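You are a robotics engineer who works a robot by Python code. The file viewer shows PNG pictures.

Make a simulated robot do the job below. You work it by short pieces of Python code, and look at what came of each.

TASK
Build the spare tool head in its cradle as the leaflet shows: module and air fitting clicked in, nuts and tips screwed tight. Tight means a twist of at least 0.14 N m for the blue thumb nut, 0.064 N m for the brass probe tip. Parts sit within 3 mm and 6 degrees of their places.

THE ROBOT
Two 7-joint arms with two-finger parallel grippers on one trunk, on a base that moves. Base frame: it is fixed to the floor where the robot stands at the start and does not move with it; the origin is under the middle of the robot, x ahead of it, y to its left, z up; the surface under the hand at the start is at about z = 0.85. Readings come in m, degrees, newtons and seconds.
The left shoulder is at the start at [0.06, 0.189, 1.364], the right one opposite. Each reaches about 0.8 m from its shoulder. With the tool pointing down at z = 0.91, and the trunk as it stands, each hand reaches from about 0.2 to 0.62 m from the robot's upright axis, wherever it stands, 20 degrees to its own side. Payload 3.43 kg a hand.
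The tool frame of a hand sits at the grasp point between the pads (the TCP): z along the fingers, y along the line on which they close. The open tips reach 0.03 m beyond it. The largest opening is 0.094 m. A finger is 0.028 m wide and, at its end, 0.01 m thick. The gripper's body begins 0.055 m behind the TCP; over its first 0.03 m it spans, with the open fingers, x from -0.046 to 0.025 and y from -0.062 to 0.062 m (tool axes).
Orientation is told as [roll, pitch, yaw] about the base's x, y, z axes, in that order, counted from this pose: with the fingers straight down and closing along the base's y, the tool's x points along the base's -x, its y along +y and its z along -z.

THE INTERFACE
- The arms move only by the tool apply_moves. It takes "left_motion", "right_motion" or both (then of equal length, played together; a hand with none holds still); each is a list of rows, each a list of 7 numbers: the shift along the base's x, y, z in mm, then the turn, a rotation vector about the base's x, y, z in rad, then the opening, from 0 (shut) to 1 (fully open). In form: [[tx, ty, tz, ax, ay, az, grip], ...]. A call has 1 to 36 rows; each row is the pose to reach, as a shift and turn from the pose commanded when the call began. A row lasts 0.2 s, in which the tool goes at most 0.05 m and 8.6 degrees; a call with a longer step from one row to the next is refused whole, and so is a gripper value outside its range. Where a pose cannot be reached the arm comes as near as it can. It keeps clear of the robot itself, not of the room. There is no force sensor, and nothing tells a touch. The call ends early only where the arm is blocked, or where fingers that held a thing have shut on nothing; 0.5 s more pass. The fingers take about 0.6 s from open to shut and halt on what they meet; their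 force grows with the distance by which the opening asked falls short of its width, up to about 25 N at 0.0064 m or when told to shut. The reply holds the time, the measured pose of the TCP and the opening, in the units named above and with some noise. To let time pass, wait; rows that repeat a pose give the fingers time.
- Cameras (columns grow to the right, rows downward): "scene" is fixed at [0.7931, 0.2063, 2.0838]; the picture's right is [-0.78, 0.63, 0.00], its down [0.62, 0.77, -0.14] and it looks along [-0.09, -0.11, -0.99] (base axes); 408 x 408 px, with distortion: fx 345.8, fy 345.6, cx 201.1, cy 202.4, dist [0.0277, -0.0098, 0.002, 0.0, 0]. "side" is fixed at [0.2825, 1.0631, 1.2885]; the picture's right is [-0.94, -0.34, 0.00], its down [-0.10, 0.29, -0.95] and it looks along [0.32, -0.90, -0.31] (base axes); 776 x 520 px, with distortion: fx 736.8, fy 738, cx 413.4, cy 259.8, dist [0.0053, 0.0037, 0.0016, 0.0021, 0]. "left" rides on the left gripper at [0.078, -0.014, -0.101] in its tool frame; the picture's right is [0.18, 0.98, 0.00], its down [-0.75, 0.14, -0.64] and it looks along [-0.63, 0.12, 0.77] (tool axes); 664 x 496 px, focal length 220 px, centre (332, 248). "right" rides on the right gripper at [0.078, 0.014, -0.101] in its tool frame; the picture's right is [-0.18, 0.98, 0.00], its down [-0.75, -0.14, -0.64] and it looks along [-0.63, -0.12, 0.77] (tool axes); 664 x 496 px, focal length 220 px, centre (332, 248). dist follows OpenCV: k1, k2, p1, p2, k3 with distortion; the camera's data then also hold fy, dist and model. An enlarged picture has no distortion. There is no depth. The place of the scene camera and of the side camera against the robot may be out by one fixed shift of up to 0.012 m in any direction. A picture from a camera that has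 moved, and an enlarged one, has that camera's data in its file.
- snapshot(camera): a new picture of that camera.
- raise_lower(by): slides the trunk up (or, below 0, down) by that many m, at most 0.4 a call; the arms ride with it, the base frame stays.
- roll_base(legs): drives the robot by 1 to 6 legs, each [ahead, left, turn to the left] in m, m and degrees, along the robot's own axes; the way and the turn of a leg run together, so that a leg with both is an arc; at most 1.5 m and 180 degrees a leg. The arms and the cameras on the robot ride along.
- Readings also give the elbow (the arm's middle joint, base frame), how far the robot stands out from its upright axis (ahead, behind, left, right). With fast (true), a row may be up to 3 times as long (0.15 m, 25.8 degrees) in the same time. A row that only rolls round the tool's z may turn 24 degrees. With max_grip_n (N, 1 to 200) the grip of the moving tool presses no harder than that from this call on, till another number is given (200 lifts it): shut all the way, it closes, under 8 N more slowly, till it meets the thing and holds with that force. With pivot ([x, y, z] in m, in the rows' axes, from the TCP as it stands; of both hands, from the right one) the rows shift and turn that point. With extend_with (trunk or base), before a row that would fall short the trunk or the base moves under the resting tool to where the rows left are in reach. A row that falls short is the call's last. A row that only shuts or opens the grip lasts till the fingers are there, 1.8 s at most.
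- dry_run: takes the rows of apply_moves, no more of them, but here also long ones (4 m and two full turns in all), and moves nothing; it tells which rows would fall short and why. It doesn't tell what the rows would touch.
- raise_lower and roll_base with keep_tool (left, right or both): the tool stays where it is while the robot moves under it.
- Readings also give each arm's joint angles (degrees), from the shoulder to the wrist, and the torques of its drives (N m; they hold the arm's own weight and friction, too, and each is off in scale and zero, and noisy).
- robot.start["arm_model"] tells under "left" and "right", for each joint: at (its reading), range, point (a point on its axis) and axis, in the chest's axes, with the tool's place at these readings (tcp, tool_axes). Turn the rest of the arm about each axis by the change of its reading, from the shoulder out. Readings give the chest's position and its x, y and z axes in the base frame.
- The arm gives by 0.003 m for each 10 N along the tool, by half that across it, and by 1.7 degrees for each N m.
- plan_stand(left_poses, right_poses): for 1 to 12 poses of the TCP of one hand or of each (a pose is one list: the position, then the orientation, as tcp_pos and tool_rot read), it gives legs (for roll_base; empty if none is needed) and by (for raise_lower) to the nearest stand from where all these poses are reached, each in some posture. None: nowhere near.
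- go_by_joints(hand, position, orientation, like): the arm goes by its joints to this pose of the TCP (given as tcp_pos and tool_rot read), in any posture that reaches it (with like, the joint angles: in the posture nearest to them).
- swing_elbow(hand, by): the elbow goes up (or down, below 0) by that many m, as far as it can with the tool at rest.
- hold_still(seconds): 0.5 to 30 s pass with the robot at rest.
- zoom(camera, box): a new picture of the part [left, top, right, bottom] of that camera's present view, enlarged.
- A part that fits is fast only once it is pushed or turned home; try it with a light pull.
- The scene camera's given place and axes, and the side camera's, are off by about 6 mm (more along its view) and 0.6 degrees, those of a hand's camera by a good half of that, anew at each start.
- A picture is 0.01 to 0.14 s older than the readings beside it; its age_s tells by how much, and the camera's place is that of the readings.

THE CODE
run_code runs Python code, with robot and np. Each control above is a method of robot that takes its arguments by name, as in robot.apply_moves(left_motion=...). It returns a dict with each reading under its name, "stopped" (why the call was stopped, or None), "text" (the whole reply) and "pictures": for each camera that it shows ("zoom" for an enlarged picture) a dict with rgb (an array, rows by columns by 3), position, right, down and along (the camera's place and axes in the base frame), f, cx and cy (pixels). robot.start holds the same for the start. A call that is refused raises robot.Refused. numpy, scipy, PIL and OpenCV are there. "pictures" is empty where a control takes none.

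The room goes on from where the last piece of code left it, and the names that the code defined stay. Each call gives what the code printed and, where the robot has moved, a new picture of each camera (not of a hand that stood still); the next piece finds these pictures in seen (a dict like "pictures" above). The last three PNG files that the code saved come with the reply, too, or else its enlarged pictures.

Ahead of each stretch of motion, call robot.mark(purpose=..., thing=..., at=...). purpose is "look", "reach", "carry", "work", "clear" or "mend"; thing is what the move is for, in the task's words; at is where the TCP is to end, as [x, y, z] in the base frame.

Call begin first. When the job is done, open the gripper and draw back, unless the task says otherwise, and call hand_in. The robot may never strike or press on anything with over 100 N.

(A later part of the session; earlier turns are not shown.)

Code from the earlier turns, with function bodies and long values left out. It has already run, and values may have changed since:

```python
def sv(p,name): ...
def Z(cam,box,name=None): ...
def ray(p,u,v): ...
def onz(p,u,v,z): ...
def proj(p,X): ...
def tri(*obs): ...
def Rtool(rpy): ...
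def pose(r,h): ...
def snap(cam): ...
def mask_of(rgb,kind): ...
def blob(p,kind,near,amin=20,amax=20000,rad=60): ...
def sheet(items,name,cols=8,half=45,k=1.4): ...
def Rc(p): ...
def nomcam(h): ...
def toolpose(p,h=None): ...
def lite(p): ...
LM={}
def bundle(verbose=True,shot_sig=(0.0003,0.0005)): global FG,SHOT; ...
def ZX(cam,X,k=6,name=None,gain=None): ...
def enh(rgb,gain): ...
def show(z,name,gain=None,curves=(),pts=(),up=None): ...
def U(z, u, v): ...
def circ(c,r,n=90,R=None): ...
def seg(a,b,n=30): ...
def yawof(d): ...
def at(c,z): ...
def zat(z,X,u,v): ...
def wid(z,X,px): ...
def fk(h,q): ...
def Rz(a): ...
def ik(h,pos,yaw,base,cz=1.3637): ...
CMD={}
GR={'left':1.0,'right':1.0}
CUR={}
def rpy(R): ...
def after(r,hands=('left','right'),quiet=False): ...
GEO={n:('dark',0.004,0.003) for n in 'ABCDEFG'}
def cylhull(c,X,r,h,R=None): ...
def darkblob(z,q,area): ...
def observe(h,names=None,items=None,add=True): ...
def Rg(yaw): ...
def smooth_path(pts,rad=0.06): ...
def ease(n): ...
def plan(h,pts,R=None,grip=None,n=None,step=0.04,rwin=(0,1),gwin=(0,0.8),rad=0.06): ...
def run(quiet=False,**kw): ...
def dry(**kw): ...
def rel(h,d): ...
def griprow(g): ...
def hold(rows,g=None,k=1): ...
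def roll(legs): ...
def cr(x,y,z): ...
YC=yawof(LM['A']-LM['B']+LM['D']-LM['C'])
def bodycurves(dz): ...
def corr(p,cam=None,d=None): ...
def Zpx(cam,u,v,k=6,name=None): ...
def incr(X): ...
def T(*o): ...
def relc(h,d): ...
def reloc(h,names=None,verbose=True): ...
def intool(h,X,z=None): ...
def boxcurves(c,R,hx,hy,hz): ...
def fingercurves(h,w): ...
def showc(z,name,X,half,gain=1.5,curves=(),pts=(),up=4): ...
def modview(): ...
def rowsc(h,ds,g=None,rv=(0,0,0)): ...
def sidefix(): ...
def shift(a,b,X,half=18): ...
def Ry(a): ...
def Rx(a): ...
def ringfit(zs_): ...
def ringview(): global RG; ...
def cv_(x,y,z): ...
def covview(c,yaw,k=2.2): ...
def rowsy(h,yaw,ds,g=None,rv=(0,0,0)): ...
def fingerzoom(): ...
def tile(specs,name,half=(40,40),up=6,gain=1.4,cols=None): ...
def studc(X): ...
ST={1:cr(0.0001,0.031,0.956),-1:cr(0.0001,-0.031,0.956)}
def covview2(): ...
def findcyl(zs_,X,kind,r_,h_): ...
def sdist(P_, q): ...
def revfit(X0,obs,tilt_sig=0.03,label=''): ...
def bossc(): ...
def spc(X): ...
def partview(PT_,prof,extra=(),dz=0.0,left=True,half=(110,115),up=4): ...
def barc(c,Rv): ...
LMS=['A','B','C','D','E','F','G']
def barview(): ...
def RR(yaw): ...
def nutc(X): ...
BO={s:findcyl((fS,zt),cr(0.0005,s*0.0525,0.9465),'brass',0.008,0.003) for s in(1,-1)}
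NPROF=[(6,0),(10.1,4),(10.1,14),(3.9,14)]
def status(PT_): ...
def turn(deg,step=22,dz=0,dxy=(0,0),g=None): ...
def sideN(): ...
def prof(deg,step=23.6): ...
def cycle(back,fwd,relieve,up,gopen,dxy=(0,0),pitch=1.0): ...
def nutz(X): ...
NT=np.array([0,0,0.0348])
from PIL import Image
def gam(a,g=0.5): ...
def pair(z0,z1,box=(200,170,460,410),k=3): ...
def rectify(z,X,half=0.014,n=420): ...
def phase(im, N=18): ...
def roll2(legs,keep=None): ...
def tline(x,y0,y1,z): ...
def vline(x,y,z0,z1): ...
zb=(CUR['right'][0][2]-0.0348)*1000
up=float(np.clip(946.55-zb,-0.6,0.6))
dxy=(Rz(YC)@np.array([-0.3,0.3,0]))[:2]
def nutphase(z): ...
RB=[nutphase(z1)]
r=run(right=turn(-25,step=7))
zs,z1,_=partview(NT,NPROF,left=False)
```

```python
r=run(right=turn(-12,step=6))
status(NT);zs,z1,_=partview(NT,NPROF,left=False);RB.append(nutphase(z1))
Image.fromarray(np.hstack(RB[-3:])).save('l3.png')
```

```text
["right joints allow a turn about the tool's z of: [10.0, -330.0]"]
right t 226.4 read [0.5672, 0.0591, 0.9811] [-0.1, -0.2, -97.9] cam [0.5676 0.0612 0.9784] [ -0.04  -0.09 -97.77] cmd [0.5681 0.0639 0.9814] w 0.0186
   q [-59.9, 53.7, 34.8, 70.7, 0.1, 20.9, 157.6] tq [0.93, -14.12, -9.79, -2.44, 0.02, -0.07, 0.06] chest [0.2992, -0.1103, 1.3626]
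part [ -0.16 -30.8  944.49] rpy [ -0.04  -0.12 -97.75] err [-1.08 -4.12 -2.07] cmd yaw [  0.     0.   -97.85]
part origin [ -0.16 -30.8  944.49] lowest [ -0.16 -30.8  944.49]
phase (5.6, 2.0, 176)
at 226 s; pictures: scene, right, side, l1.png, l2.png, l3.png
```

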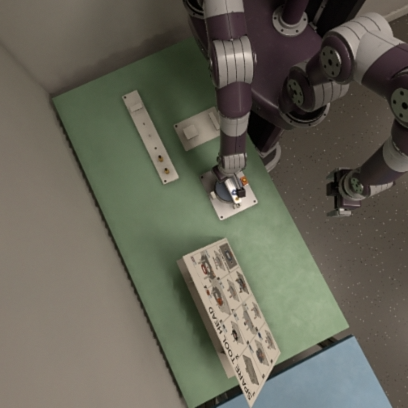

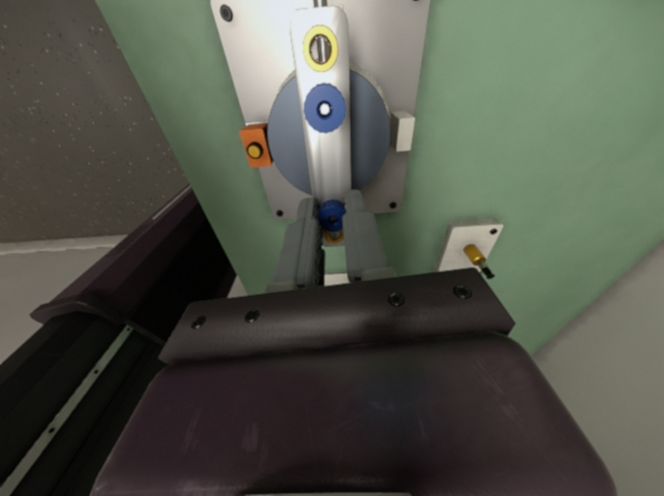

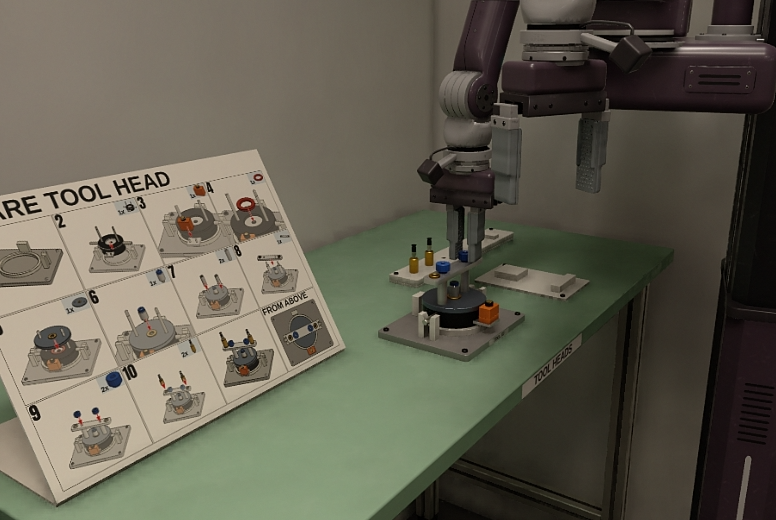

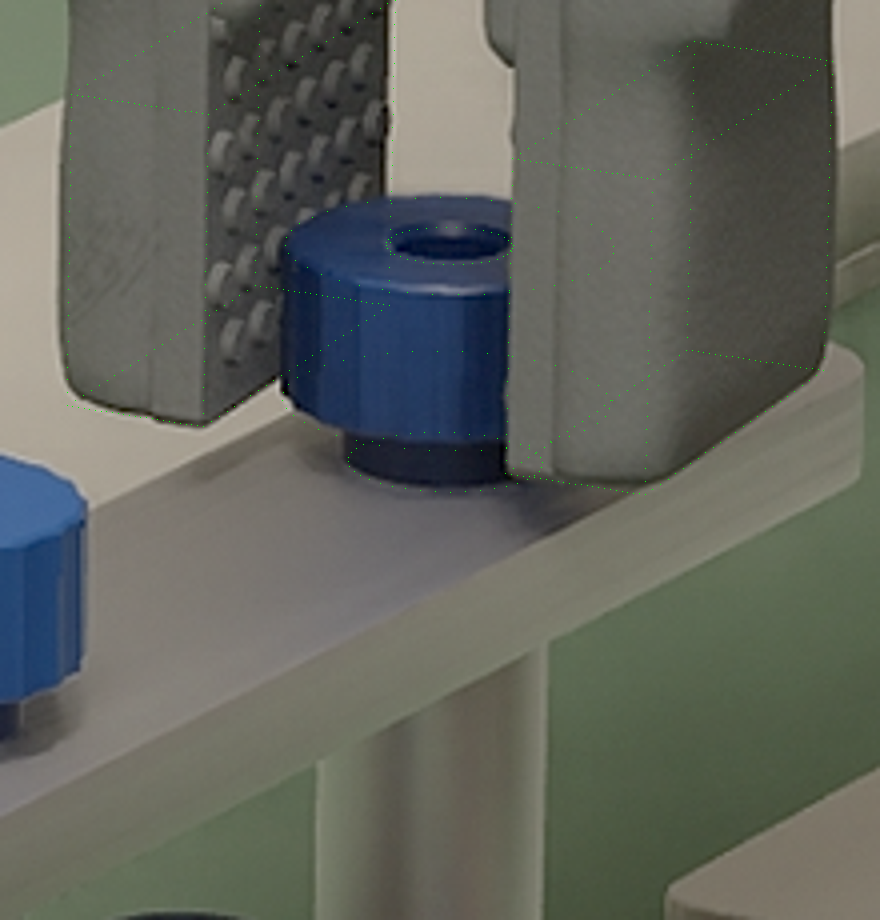

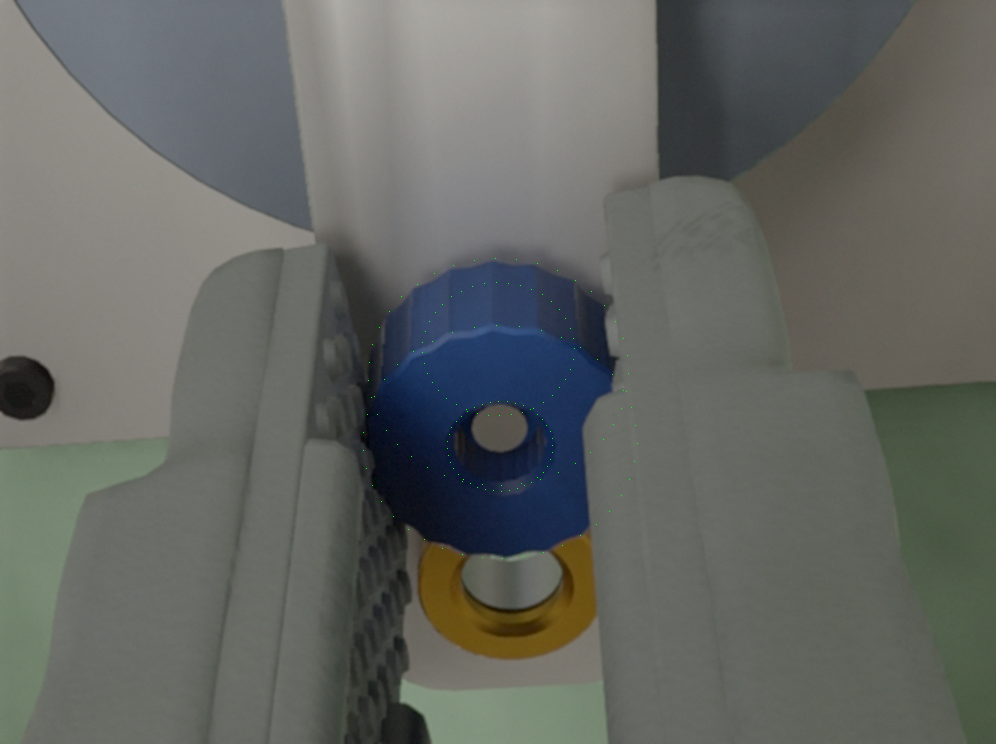

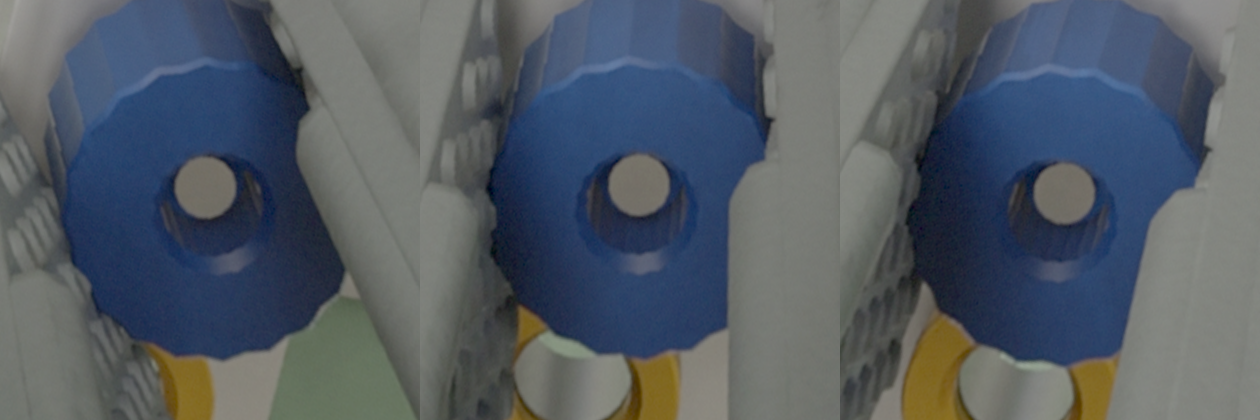

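```python
TP={1:np.array([0.7035,-0.096,0.876]),2:at(LM['tip2'],0.876)}
mid=(TP[1]+TP[2])/2
zs=ZX('side',mid+[0,0,0.01],6);zc=ZX('scene',mid,6)
for k in TP: TP[k]=findcyl((zs,zc),TP[k],'brass',0.00765,0.0255)
TPROF=[(7.6,0),(7.6,24),(6.5,25.3),(4.3,30),(4.3,35),(4.3,50)]
def tipc(X): return [circ(X+[0,0,zz/1000],r_/1000,40) for r_,zz in TPROF]
cvs=tipc(at(TP[1],0.8635))+tipc(at(TP[2],0.8635))
_=showc(zs,'l1.png',mid+[0,0,0.012],(110,125),1.5,cvs,up=4)
_=showc(zc,'l2.png',mid,(90,90),1.3,cvs,up=5)
show(ZX('right',TP[1]+[0,0,0.01],6),'l3.png',1.4,cvs)
print(GEO.keys(),LMS)
```

```text
side 0.97; scene 0.61; [ 0.7039 -0.0982  0.8754] [ 170.46 -151.51  875.4 ] [0.58, 0.58]
side 0.98; scene 0.6; [ 0.692  -0.1469  0.8753] [ 170.52 -201.64  875.35] [0.52, 0.52]
dict_keys(['A', 'B', 'C', 'D', 'E', 'F', 'G']) ['A', 'B', 'C', 'D', 'E', 'F', 'G']
at 226 s; pictures: l1.png, l2.png, l3.png
```

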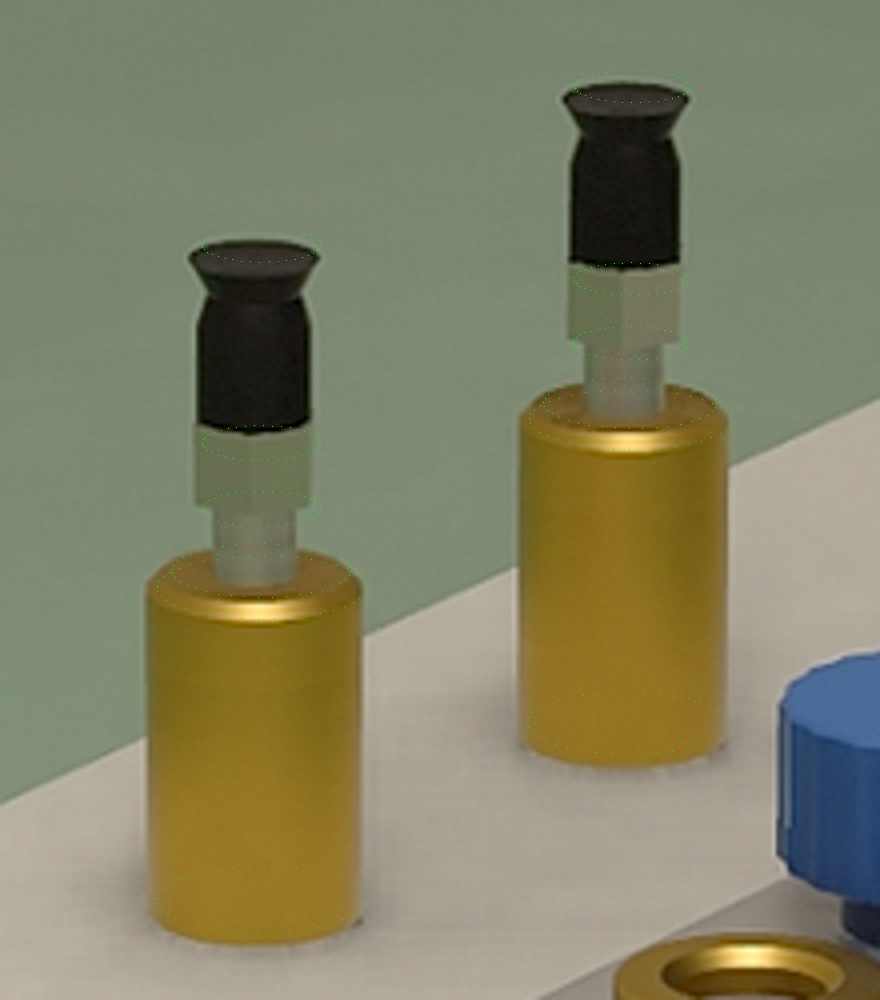

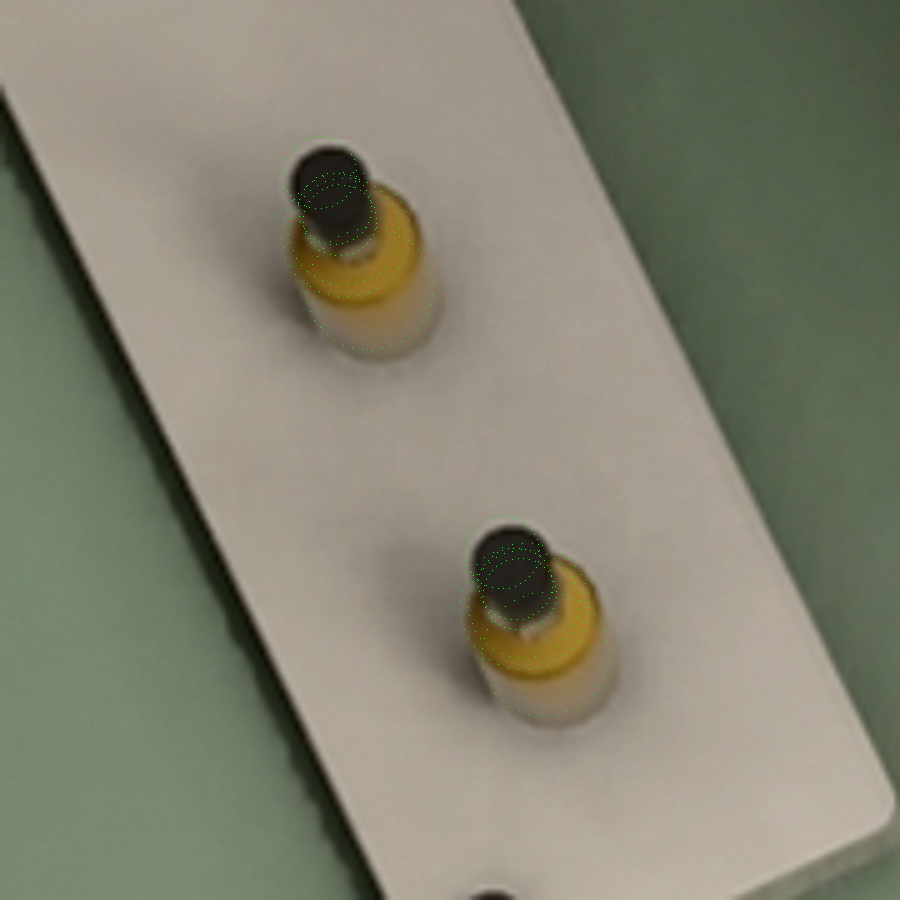

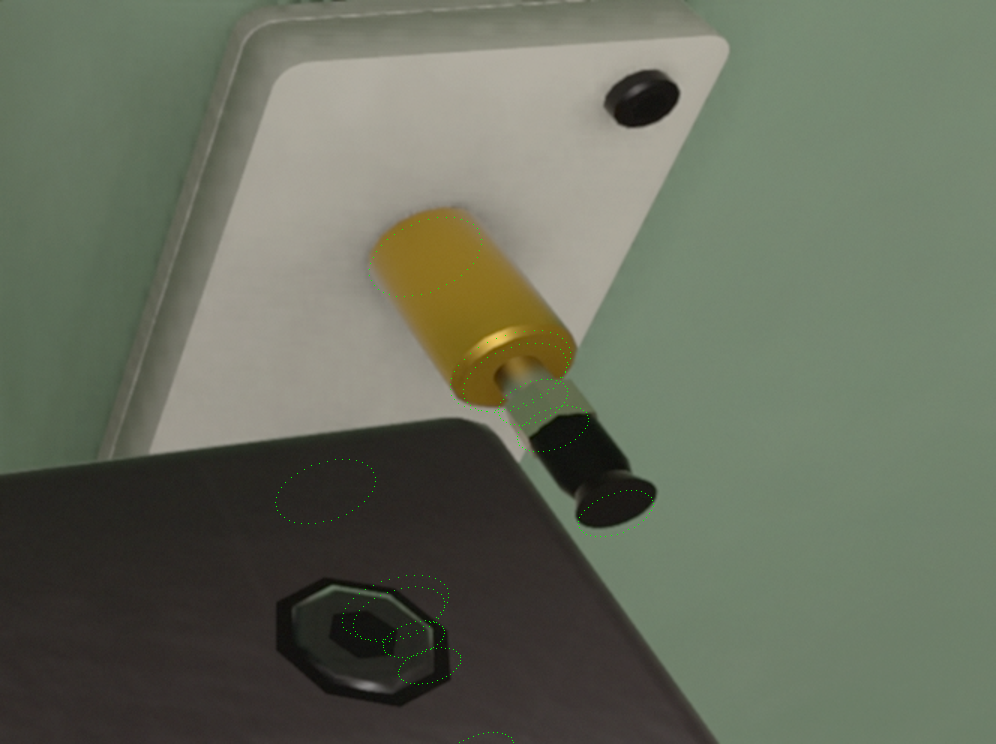

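```python
y1=showc(zs,'l1.png',mid+[0,0,0.012],(110,125),1.5,cvs,up=4);y2=showc(zc,'l2.png',mid,(90,90),1.3,cvs,up=5)
for k,(a,b) in {1:((254,257),(511,563)),2:((626,99),(330,183))}.items():
    X,e=tri(U(y1,*a),U(y2,*b));print(X,incr(X),e);TP[k]=X
TPROF=[(7.5,0),(7.5,24.3),(6.5,25.3),(4.0,30.5),(4.0,36.3),(4.5,49.3)]
cvs=tipc(TP[1]-[0,0,0.0493])+tipc(TP[2]-[0,0,0.0493])
y1=showc(zs,'l1.png',mid+[0,0,0.012],(110,125),1.5,cvs,up=4)
E3=np.array([-0.0015,-0.0042,-0.0028])
tgt=at(TP[1],0.925)-E3
GRs=GR['right'];GR['right']=0.33
rows2=plan('right',[rel('right',(0,0,42)),at(tgt,0.985),tgt],R=RR(16),rwin=(0.04,0.97),rad=0.035,n=20);GR['right']=GRs
a=np.array(rows2);print(np.degrees(np.abs(np.diff(a[:,5]))).max(),np.linalg.norm(np.diff(a[:,:3],axis=0),axis=1).max());print((a[:,:3]/1000+CMD['right'][0]).round(3))
dry(right=griprow(0.33)+rows2)
```

```text
[ 0.7039 -0.0967  0.913 ] [ 170.09 -150.05  913.04] [0.04, 0.04]
[ 0.6919 -0.1453  0.913 ] [ 170.   -200.1   913.01] [0.09, 0.09]
8.082240340304859 18.913713721318093
[[ 0.568  0.064  0.985]
 [ 0.568  0.064  0.991]
 [ 0.568  0.064  1.001]
 [ 0.572  0.06   1.013]
 [ 0.581  0.049  1.018]
 [ 0.594  0.035  1.016]
 [ 0.606  0.021  1.013]
 [ 0.618  0.007  1.009]
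 [ 0.63  -0.007  1.006]
 [ 0.643 -0.021  1.003]
 [ 0.655 -0.035  0.999]
 [ 0.667 -0.049  0.996]
 [ 0.679 -0.063  0.992]
 [ 0.691 -0.077  0.987]
 [ 0.701 -0.088  0.975]
 [ 0.705 -0.092  0.961]
 [ 0.705 -0.093  0.948]
 [ 0.705 -0.093  0.938]
 [ 0.705 -0.093  0.931]
 [ 0.705 -0.093  0.928]]
every row is in reach
at 226 s; pictures: scene, side, l2.png, l1.png
```

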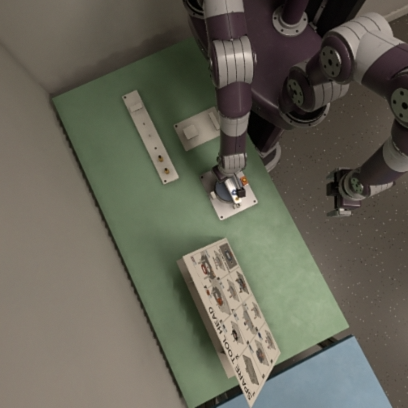

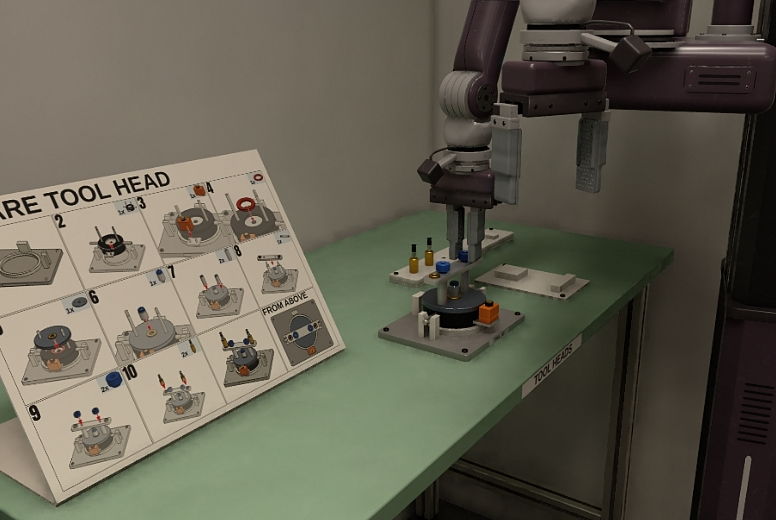

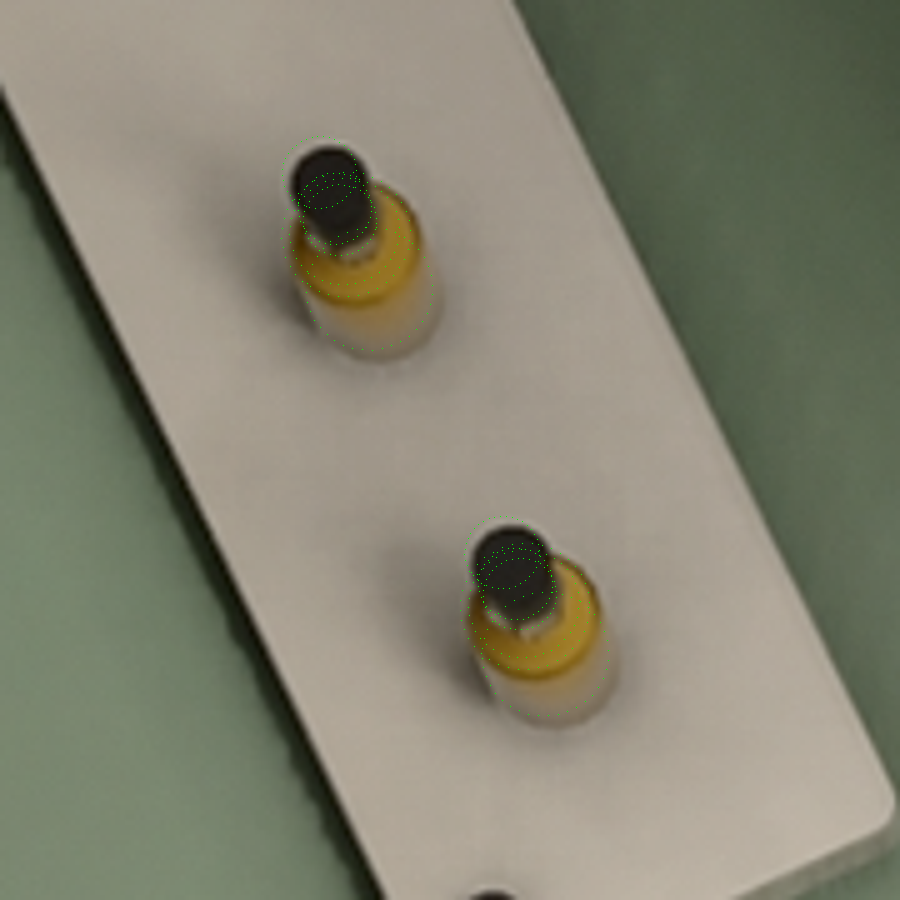

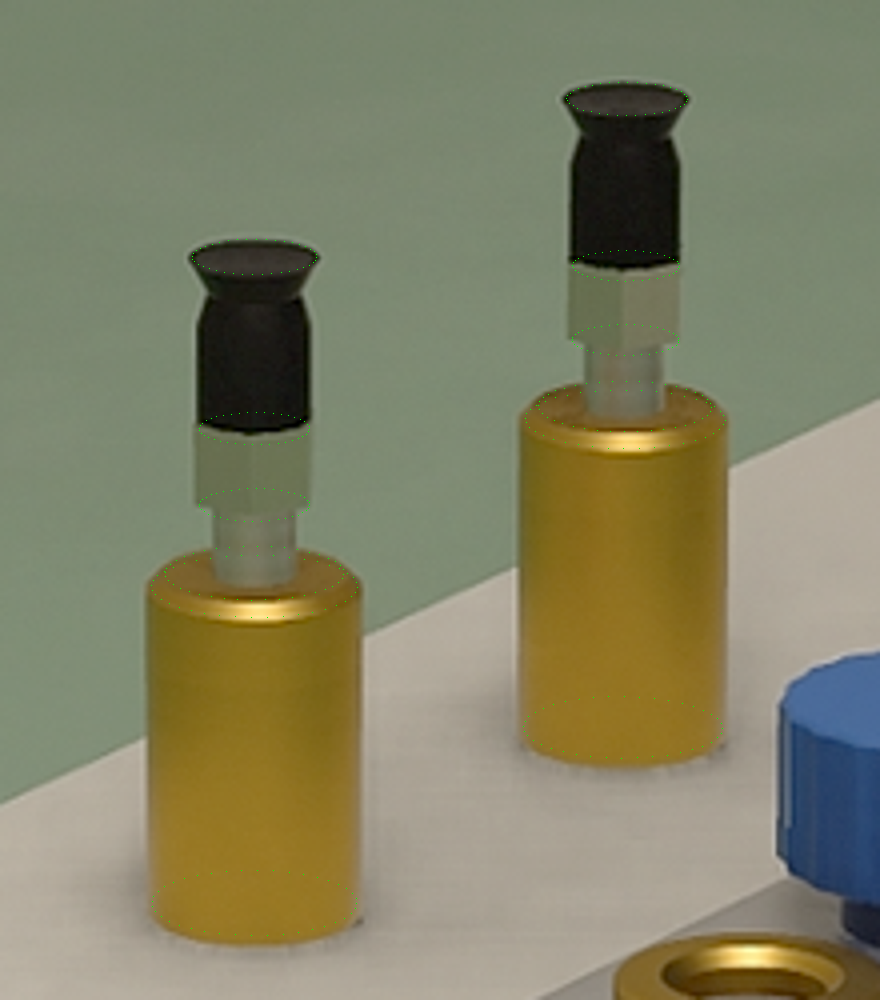

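```python
TPROF=[(7.5,0.5),(7.5,25),(6.5,26),(4.0,31),(4.0,37),(4.5,50)]
TT=np.array([0,0,0.0435])
robot.mark(purpose='reach',thing='brass probe tip',at=[float(TP[1][0]),float(TP[1][1]),0.9065])
r=run(right=griprow(0.33)+rows2)
status(TT);print(incr(TP[1]),intool('right',TP[1])*1000)
X=TP[1]-[0,0,0.05]
zs=showc(ZX('side',X+[0,0,0.03],6),'l1.png',X+[0,0,0.03],(110,115),1.5,tipc(X)+fingercurves('right',r['right_grip_width']),up=4)
zr=ZX('right',X+[0,0,0.03],6);show(zr,'l2.png',1.5,tipc(X))
```

```text
["right joints allow a turn about the tool's z of: [150.0, -180.0]"]
right t 231.2 read [0.7047, -0.0982, 0.9275] [0.2, 0.4, 16.0] cam [ 0.7064 -0.0955  0.9255] [ 0.02  0.32 16.  ] cmd [ 0.7054 -0.0925  0.9278] w 0.0304
   q [-30.5, 62.0, 35.5, 66.1, 0.6, 16.5, 13.9] tq [0.41, -13.81, -8.17, -1.56, 0.0, -0.07, 0.0] chest [0.2996, -0.1116, 1.3617]
part [ 171.11 -148.43  882.09] rpy [ 0.03  0.33 16.  ] err [ 0.13 -2.83 -2.21] cmd yaw [ 0.    0.   16.15]
[ 170.09 -150.05  913.04] [ 1.869  -0.8773 12.568 ]
at 231 s; pictures: scene, right, side, l1.png, l2.png
```

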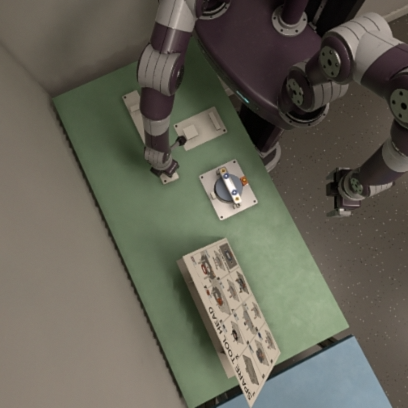

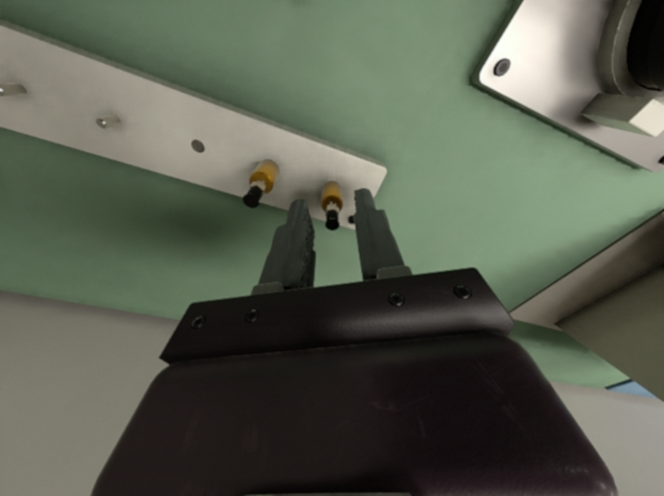

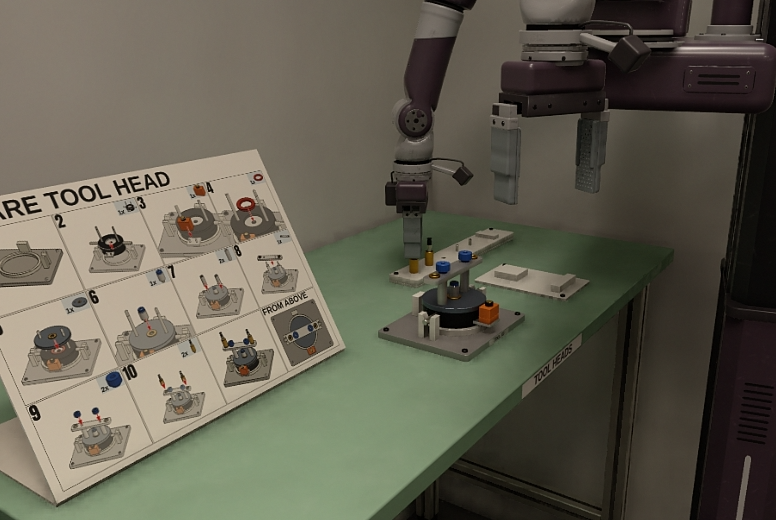

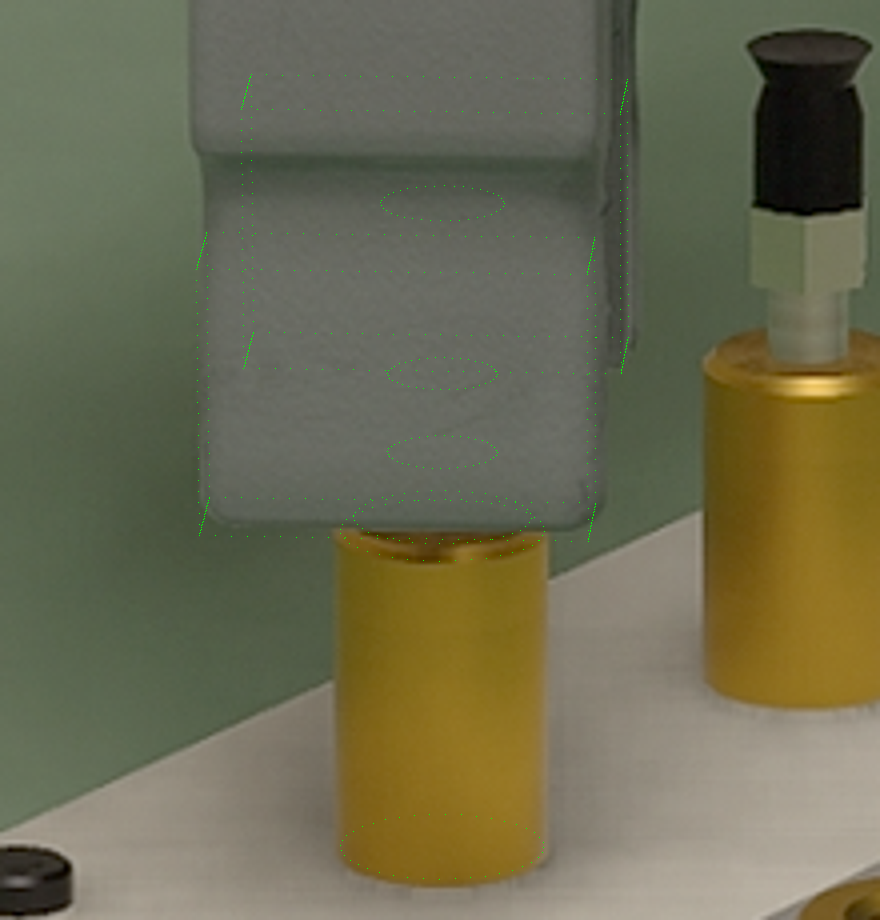

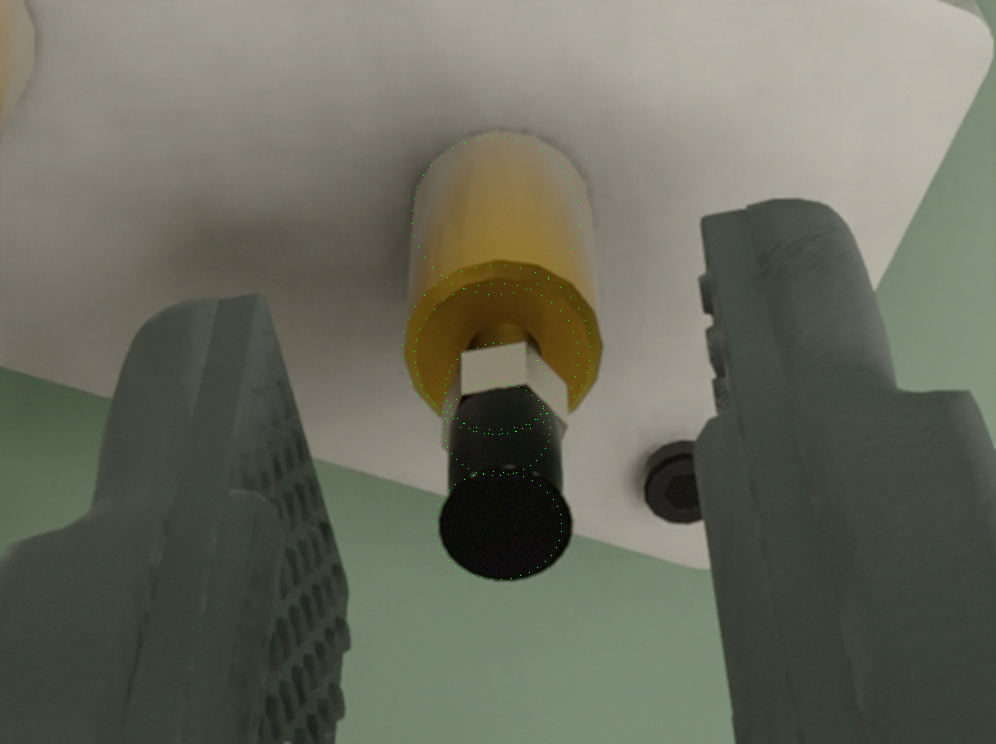

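```python
d=CUR['right'][1]@np.array([1.15,-0.55,0]);d[2]=-19.7;print(d)
rows=hold(plan('right',[rel('right',(d[0],d[1],-6)),rel('right',d)],grip=0.26,n=4,rad=0.004),0)
r=run(right=rows,max_grip_n=15)
status(TT);print(incr(TP[1]))
zs,zr,_=partview(TT,TPROF,dz=0.022,left=False)
```

```text
[ -0.9538  -0.8457 -19.7   ]
["right joints allow a turn about the tool's z of: [150.0, -180.0]"]
right t 233.2 read [0.7055, -0.0969, 0.906] [-0.1, 0.0, 15.9] cam [ 0.7048 -0.0973  0.9052] [-0.18  0.27 15.97] cmd [ 0.7044 -0.0933  0.9081] w 0.0149
   q [-30.5, 66.2, 34.8, 63.1, -0.5, 16.0, 15.1] tq [0.28, -13.9, -8.45, -1.84, -0.08, 0.02, 0.0] chest [0.2996, -0.1117, 1.3617]
part [ 171.72 -150.01  862.06] rpy [-0.18  0.26 15.96] err [ 1.19 -3.52 -2.54] cmd yaw [ 0.    0.   16.15]
[ 170.09 -150.05  913.04]
part origin [ 171.72 -150.01  862.06] lowest [ 171.72 -150.01  862.56]
at 233 s; pictures: scene, right, side, l1.png, l2.png
```

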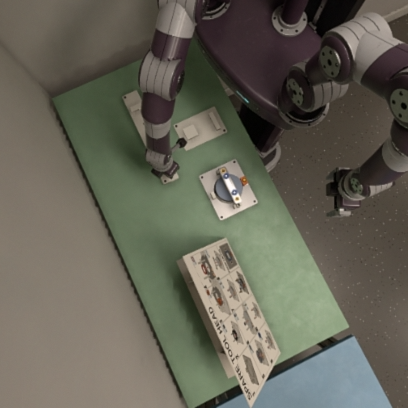

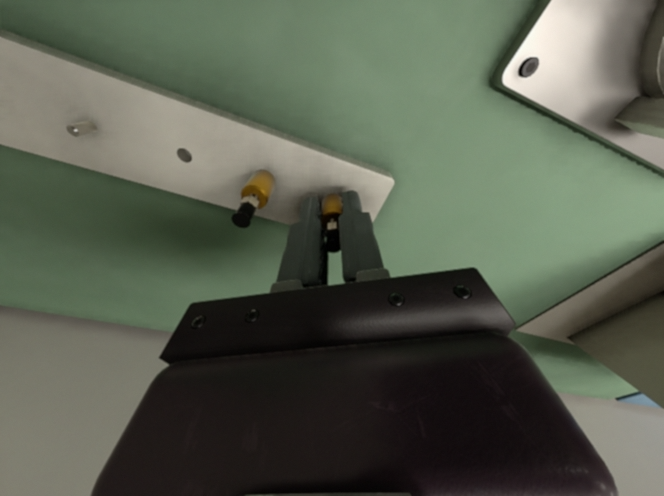

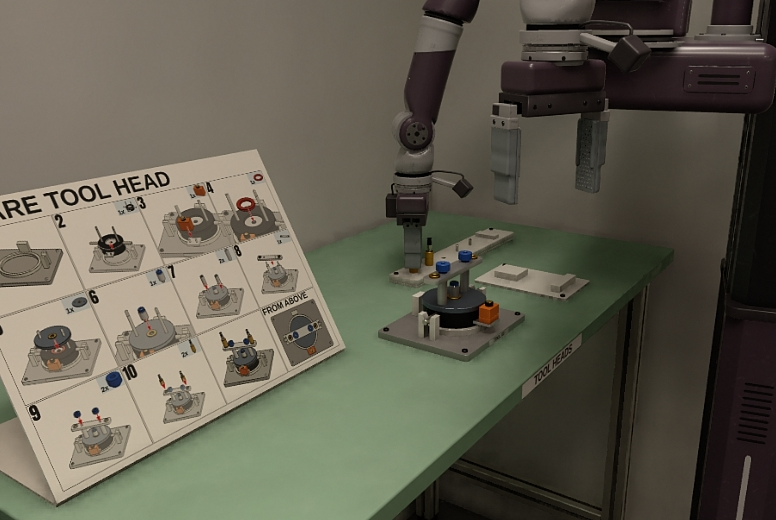

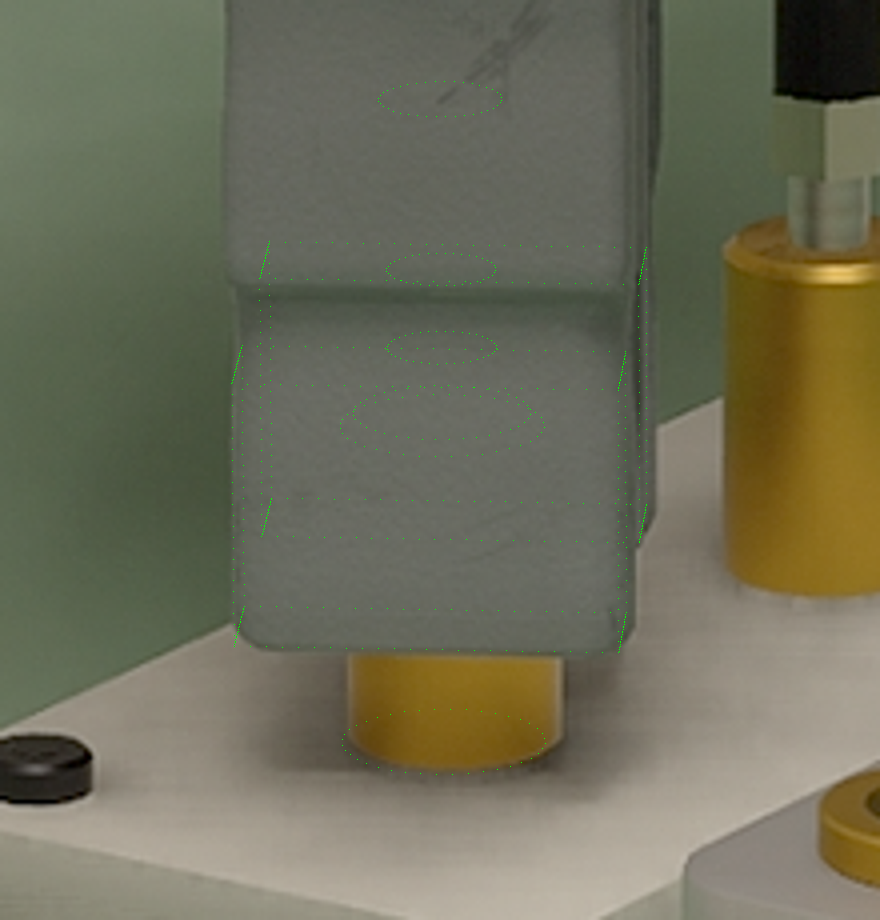

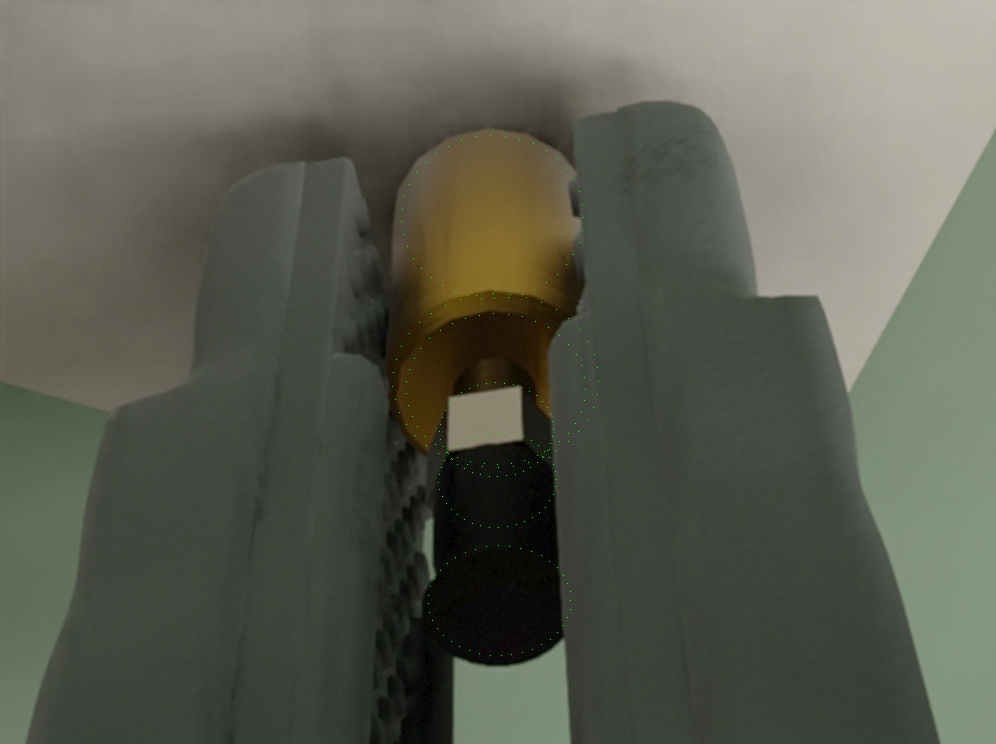

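```python
zs=ZX('side',cr(0,0,0.95),6);zc=ZX('scene',cr(0,0,0.95),6)
for s in (1,-1):
    try: findcyl((zs,zc),BO[s],'brass',0.008,0.003)
    except Exception as e: print(e)
cvs=nutc(at(ST[1],0.945))+nutc(at(ST[-1],0.945))+[circ(at(BO[s],zz),0.008,60) for s in(1,-1) for zz in (0.945,0.948)]
z1=showc(zs,'l1.png',cr(0,0,0.95),(165,90),1.5,cvs,up=4)
z2=showc(zc,'l2.png',cr(0,0,0.95),(100,130),1.2,cvs,up=4)
print(nutz(ST[1]),nutz(ST[-1]))
```

```text
side 0.91; scene 0.76; [0.5875 0.1414 0.9464] [  0.23  53.4  946.41] [0.19, 0.19]
side none
scene 0.89; [0.8332 0.235  2.2753] [ 216.6   202.96 2275.3 ] [0.0]
-0.48 -0.47
at 233 s; pictures: l1.png, l2.png
```

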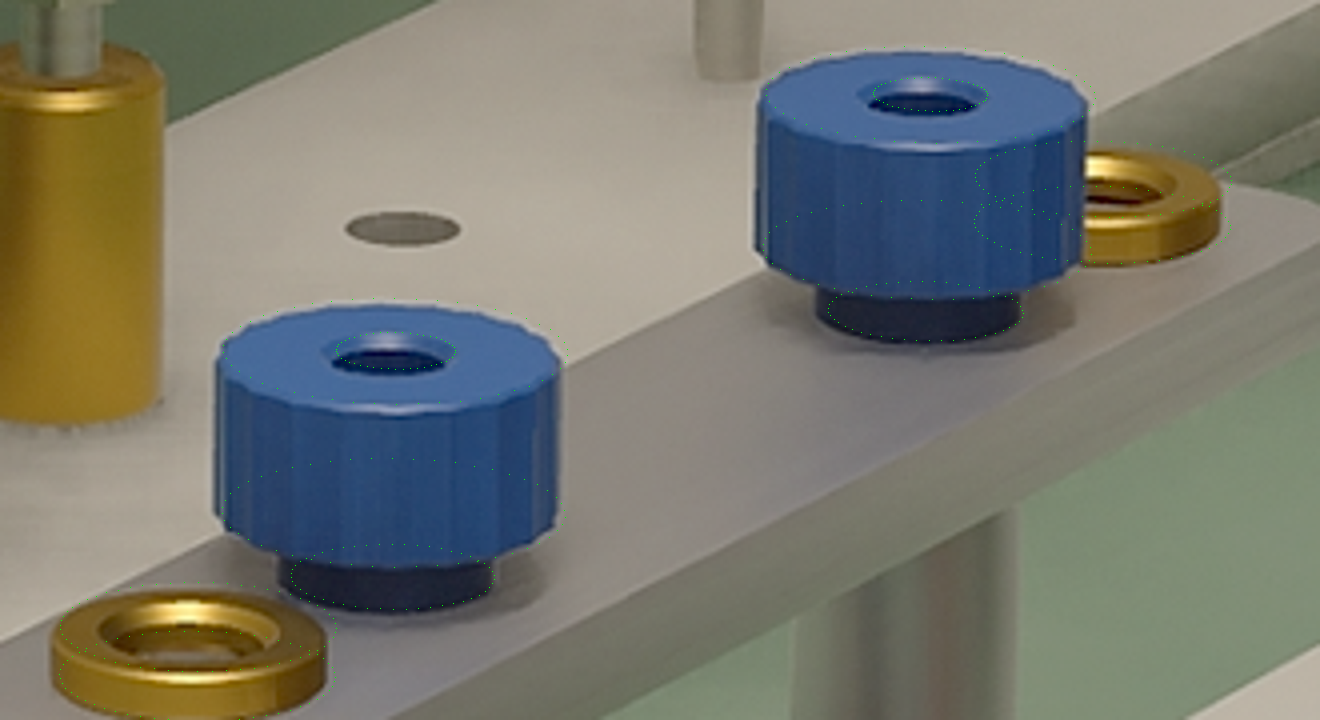

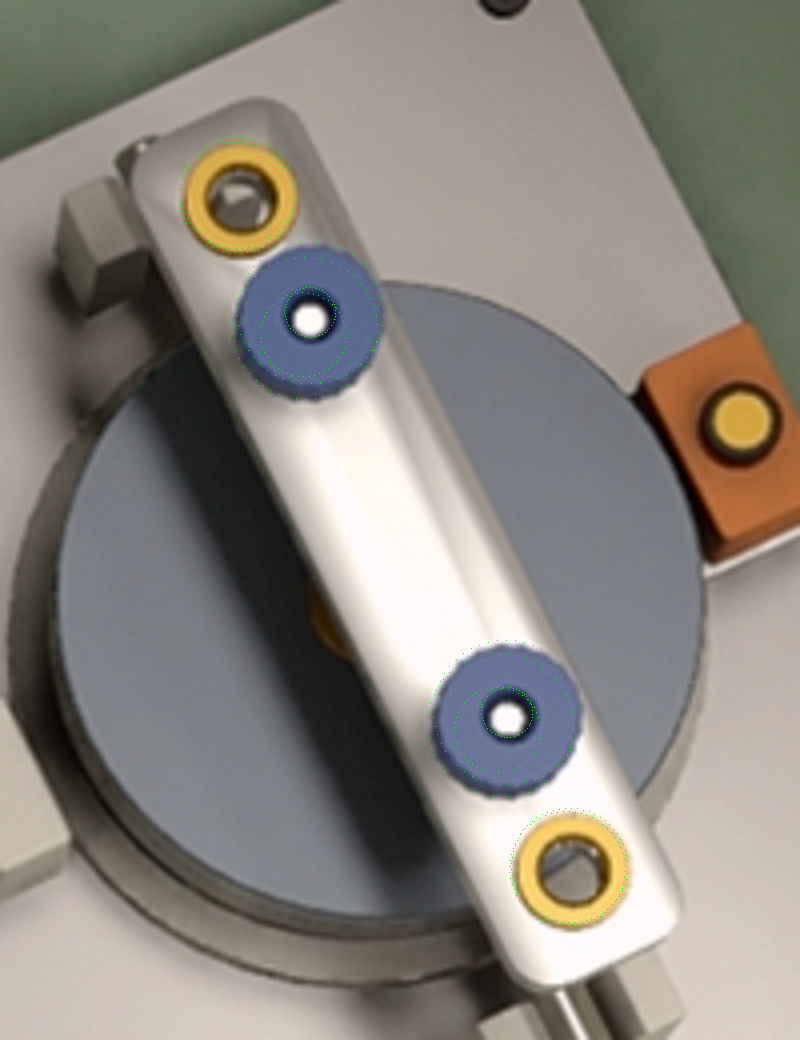

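```python
BO[1]=cr(0.00023,0.0534,0.9465);BO[-1]=cr(-0.0008,-0.0518,0.9465);ST[1]=cr(0.00015,0.0318,0.956);ST[-1]=cr(-0.0005,-0.0302,0.956)
sc=dict(snap('scene'),cam='scene');sd=dict(snap('side'),cam='side')
Lc,e=tri((corr(sc),181,258),(corr(sd),255,150));print(Lc,e,np.linalg.norm((Lc-BO[1])[:2]))
E3=np.array([-0.001,-0.0038,-0.0028])
tgt=at(BO[1],0.948+0.0435+0.019)-E3;p0=CMD['right'][0]
rows=plan('right',[p0+[0,0,0.06],p0+[-0.03,0.06,0.125],at(tgt,1.05),tgt],R=RR(128),rwin=(0.08,0.97),rad=0.03,n=22)
a=np.array(rows);print(np.degrees(np.abs(np.diff(a[:,5]))).max(),np.linalg.norm(np.diff(a[:,:3],axis=0),axis=1).max());print((a[:,:3]/1000+p0).round(3));dry(right=rows)
```

```text
[0.842  0.1772 1.1121] [2.53, 2.53] 0.25702546320572206
7.5560571120161155 22.392938975297206
[[ 0.704 -0.093  0.912]
 [ 0.704 -0.093  0.919]
 [ 0.704 -0.093  0.93 ]
 [ 0.704 -0.093  0.944]
 [ 0.703 -0.09   0.961]
 [ 0.698 -0.081  0.98 ]
 [ 0.692 -0.068  0.996]
 [ 0.684 -0.053  1.012]
 [ 0.677 -0.037  1.025]
 [ 0.667 -0.019  1.033]
 [ 0.658  0.001  1.036]
 [ 0.648  0.021  1.038]
 [ 0.638  0.041  1.04 ]
 [ 0.629  0.062  1.042]
 [ 0.619  0.082  1.044]
 [ 0.609  0.102  1.046]
 [ 0.6    0.121  1.048]
 [ 0.593  0.136  1.045]
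 [ 0.589  0.144  1.035]
 [ 0.588  0.145  1.025]
 [ 0.588  0.145  1.017]
 [ 0.588  0.145  1.013]]
every row is in reach
at 233 s; pictures: scene, side
```

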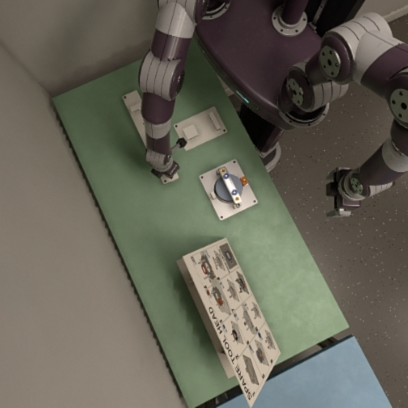

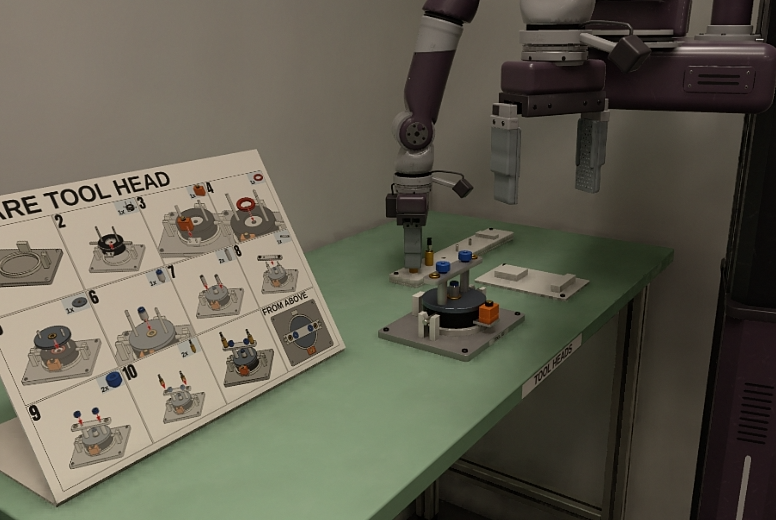

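```python
robot.mark(purpose='carry',thing='brass probe tip',at=[float(BO[1][0]),float(BO[1][1]),0.995])
r=run(right=rows)
def bossc(X): return [circ(at(X,0.948),0.008,60),circ(at(X,0.945),0.008,60),circ(at(X,0.948),0.0053,40)]
status(TT);print(incr(BO[1]))
zs,zr,_=partview(TT,TPROF,bossc(BO[1]),dz=0.012,left=False,half=(110,165),up=3)
reloc('left',LMS);t,R=CUR['right'];X=t+R@TT;zl=showc(ZX('left',X,6),'l3.png',X+[0,0,0.01],(130,130),1.5,tipc(X)+bossc(BO[1]),up=4)
```

```text
["right joints allow a turn about the tool's z of: [230.0, -100.0]"]
right t 238.0 read [0.588, 0.1416, 1.0115] [-0.1, 0.2, 127.9] cam [0.5871 0.1411 1.0102] [ -0.04   0.16 127.94] cmd [0.5885 0.1452 1.0133] w 0.0149
   q [-62.7, 63.5, 22.6, 55.8, -0.2, 37.9, -65.1] tq [0.45, -16.43, -10.17, -2.84, -0.01, -0.07, -0.02] chest [0.2987, -0.1096, 1.3617]
part [ -0.55  54.32 967.62] rpy [ -0.05   0.14 127.95] err [-1.63 -2.66 -2.18] cmd yaw [  0.     0.   128.15]
[  0.23  53.4  946.5 ]
part origin [ -0.55  54.32 967.62] lowest [ -0.55  54.32 968.12]
left reloc ['A', 'D'] [ 0.6  0.6 -0.  -0.4  0.5 -0.1] res 0.5 tool [0.4095 0.3143 1.1387] cr [-213.87  178.89 1138.75] [ -0.26   0.29 -41.72]
at 238 s; pictures: scene, right, side, l1.png, l2.png, l3.png
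```

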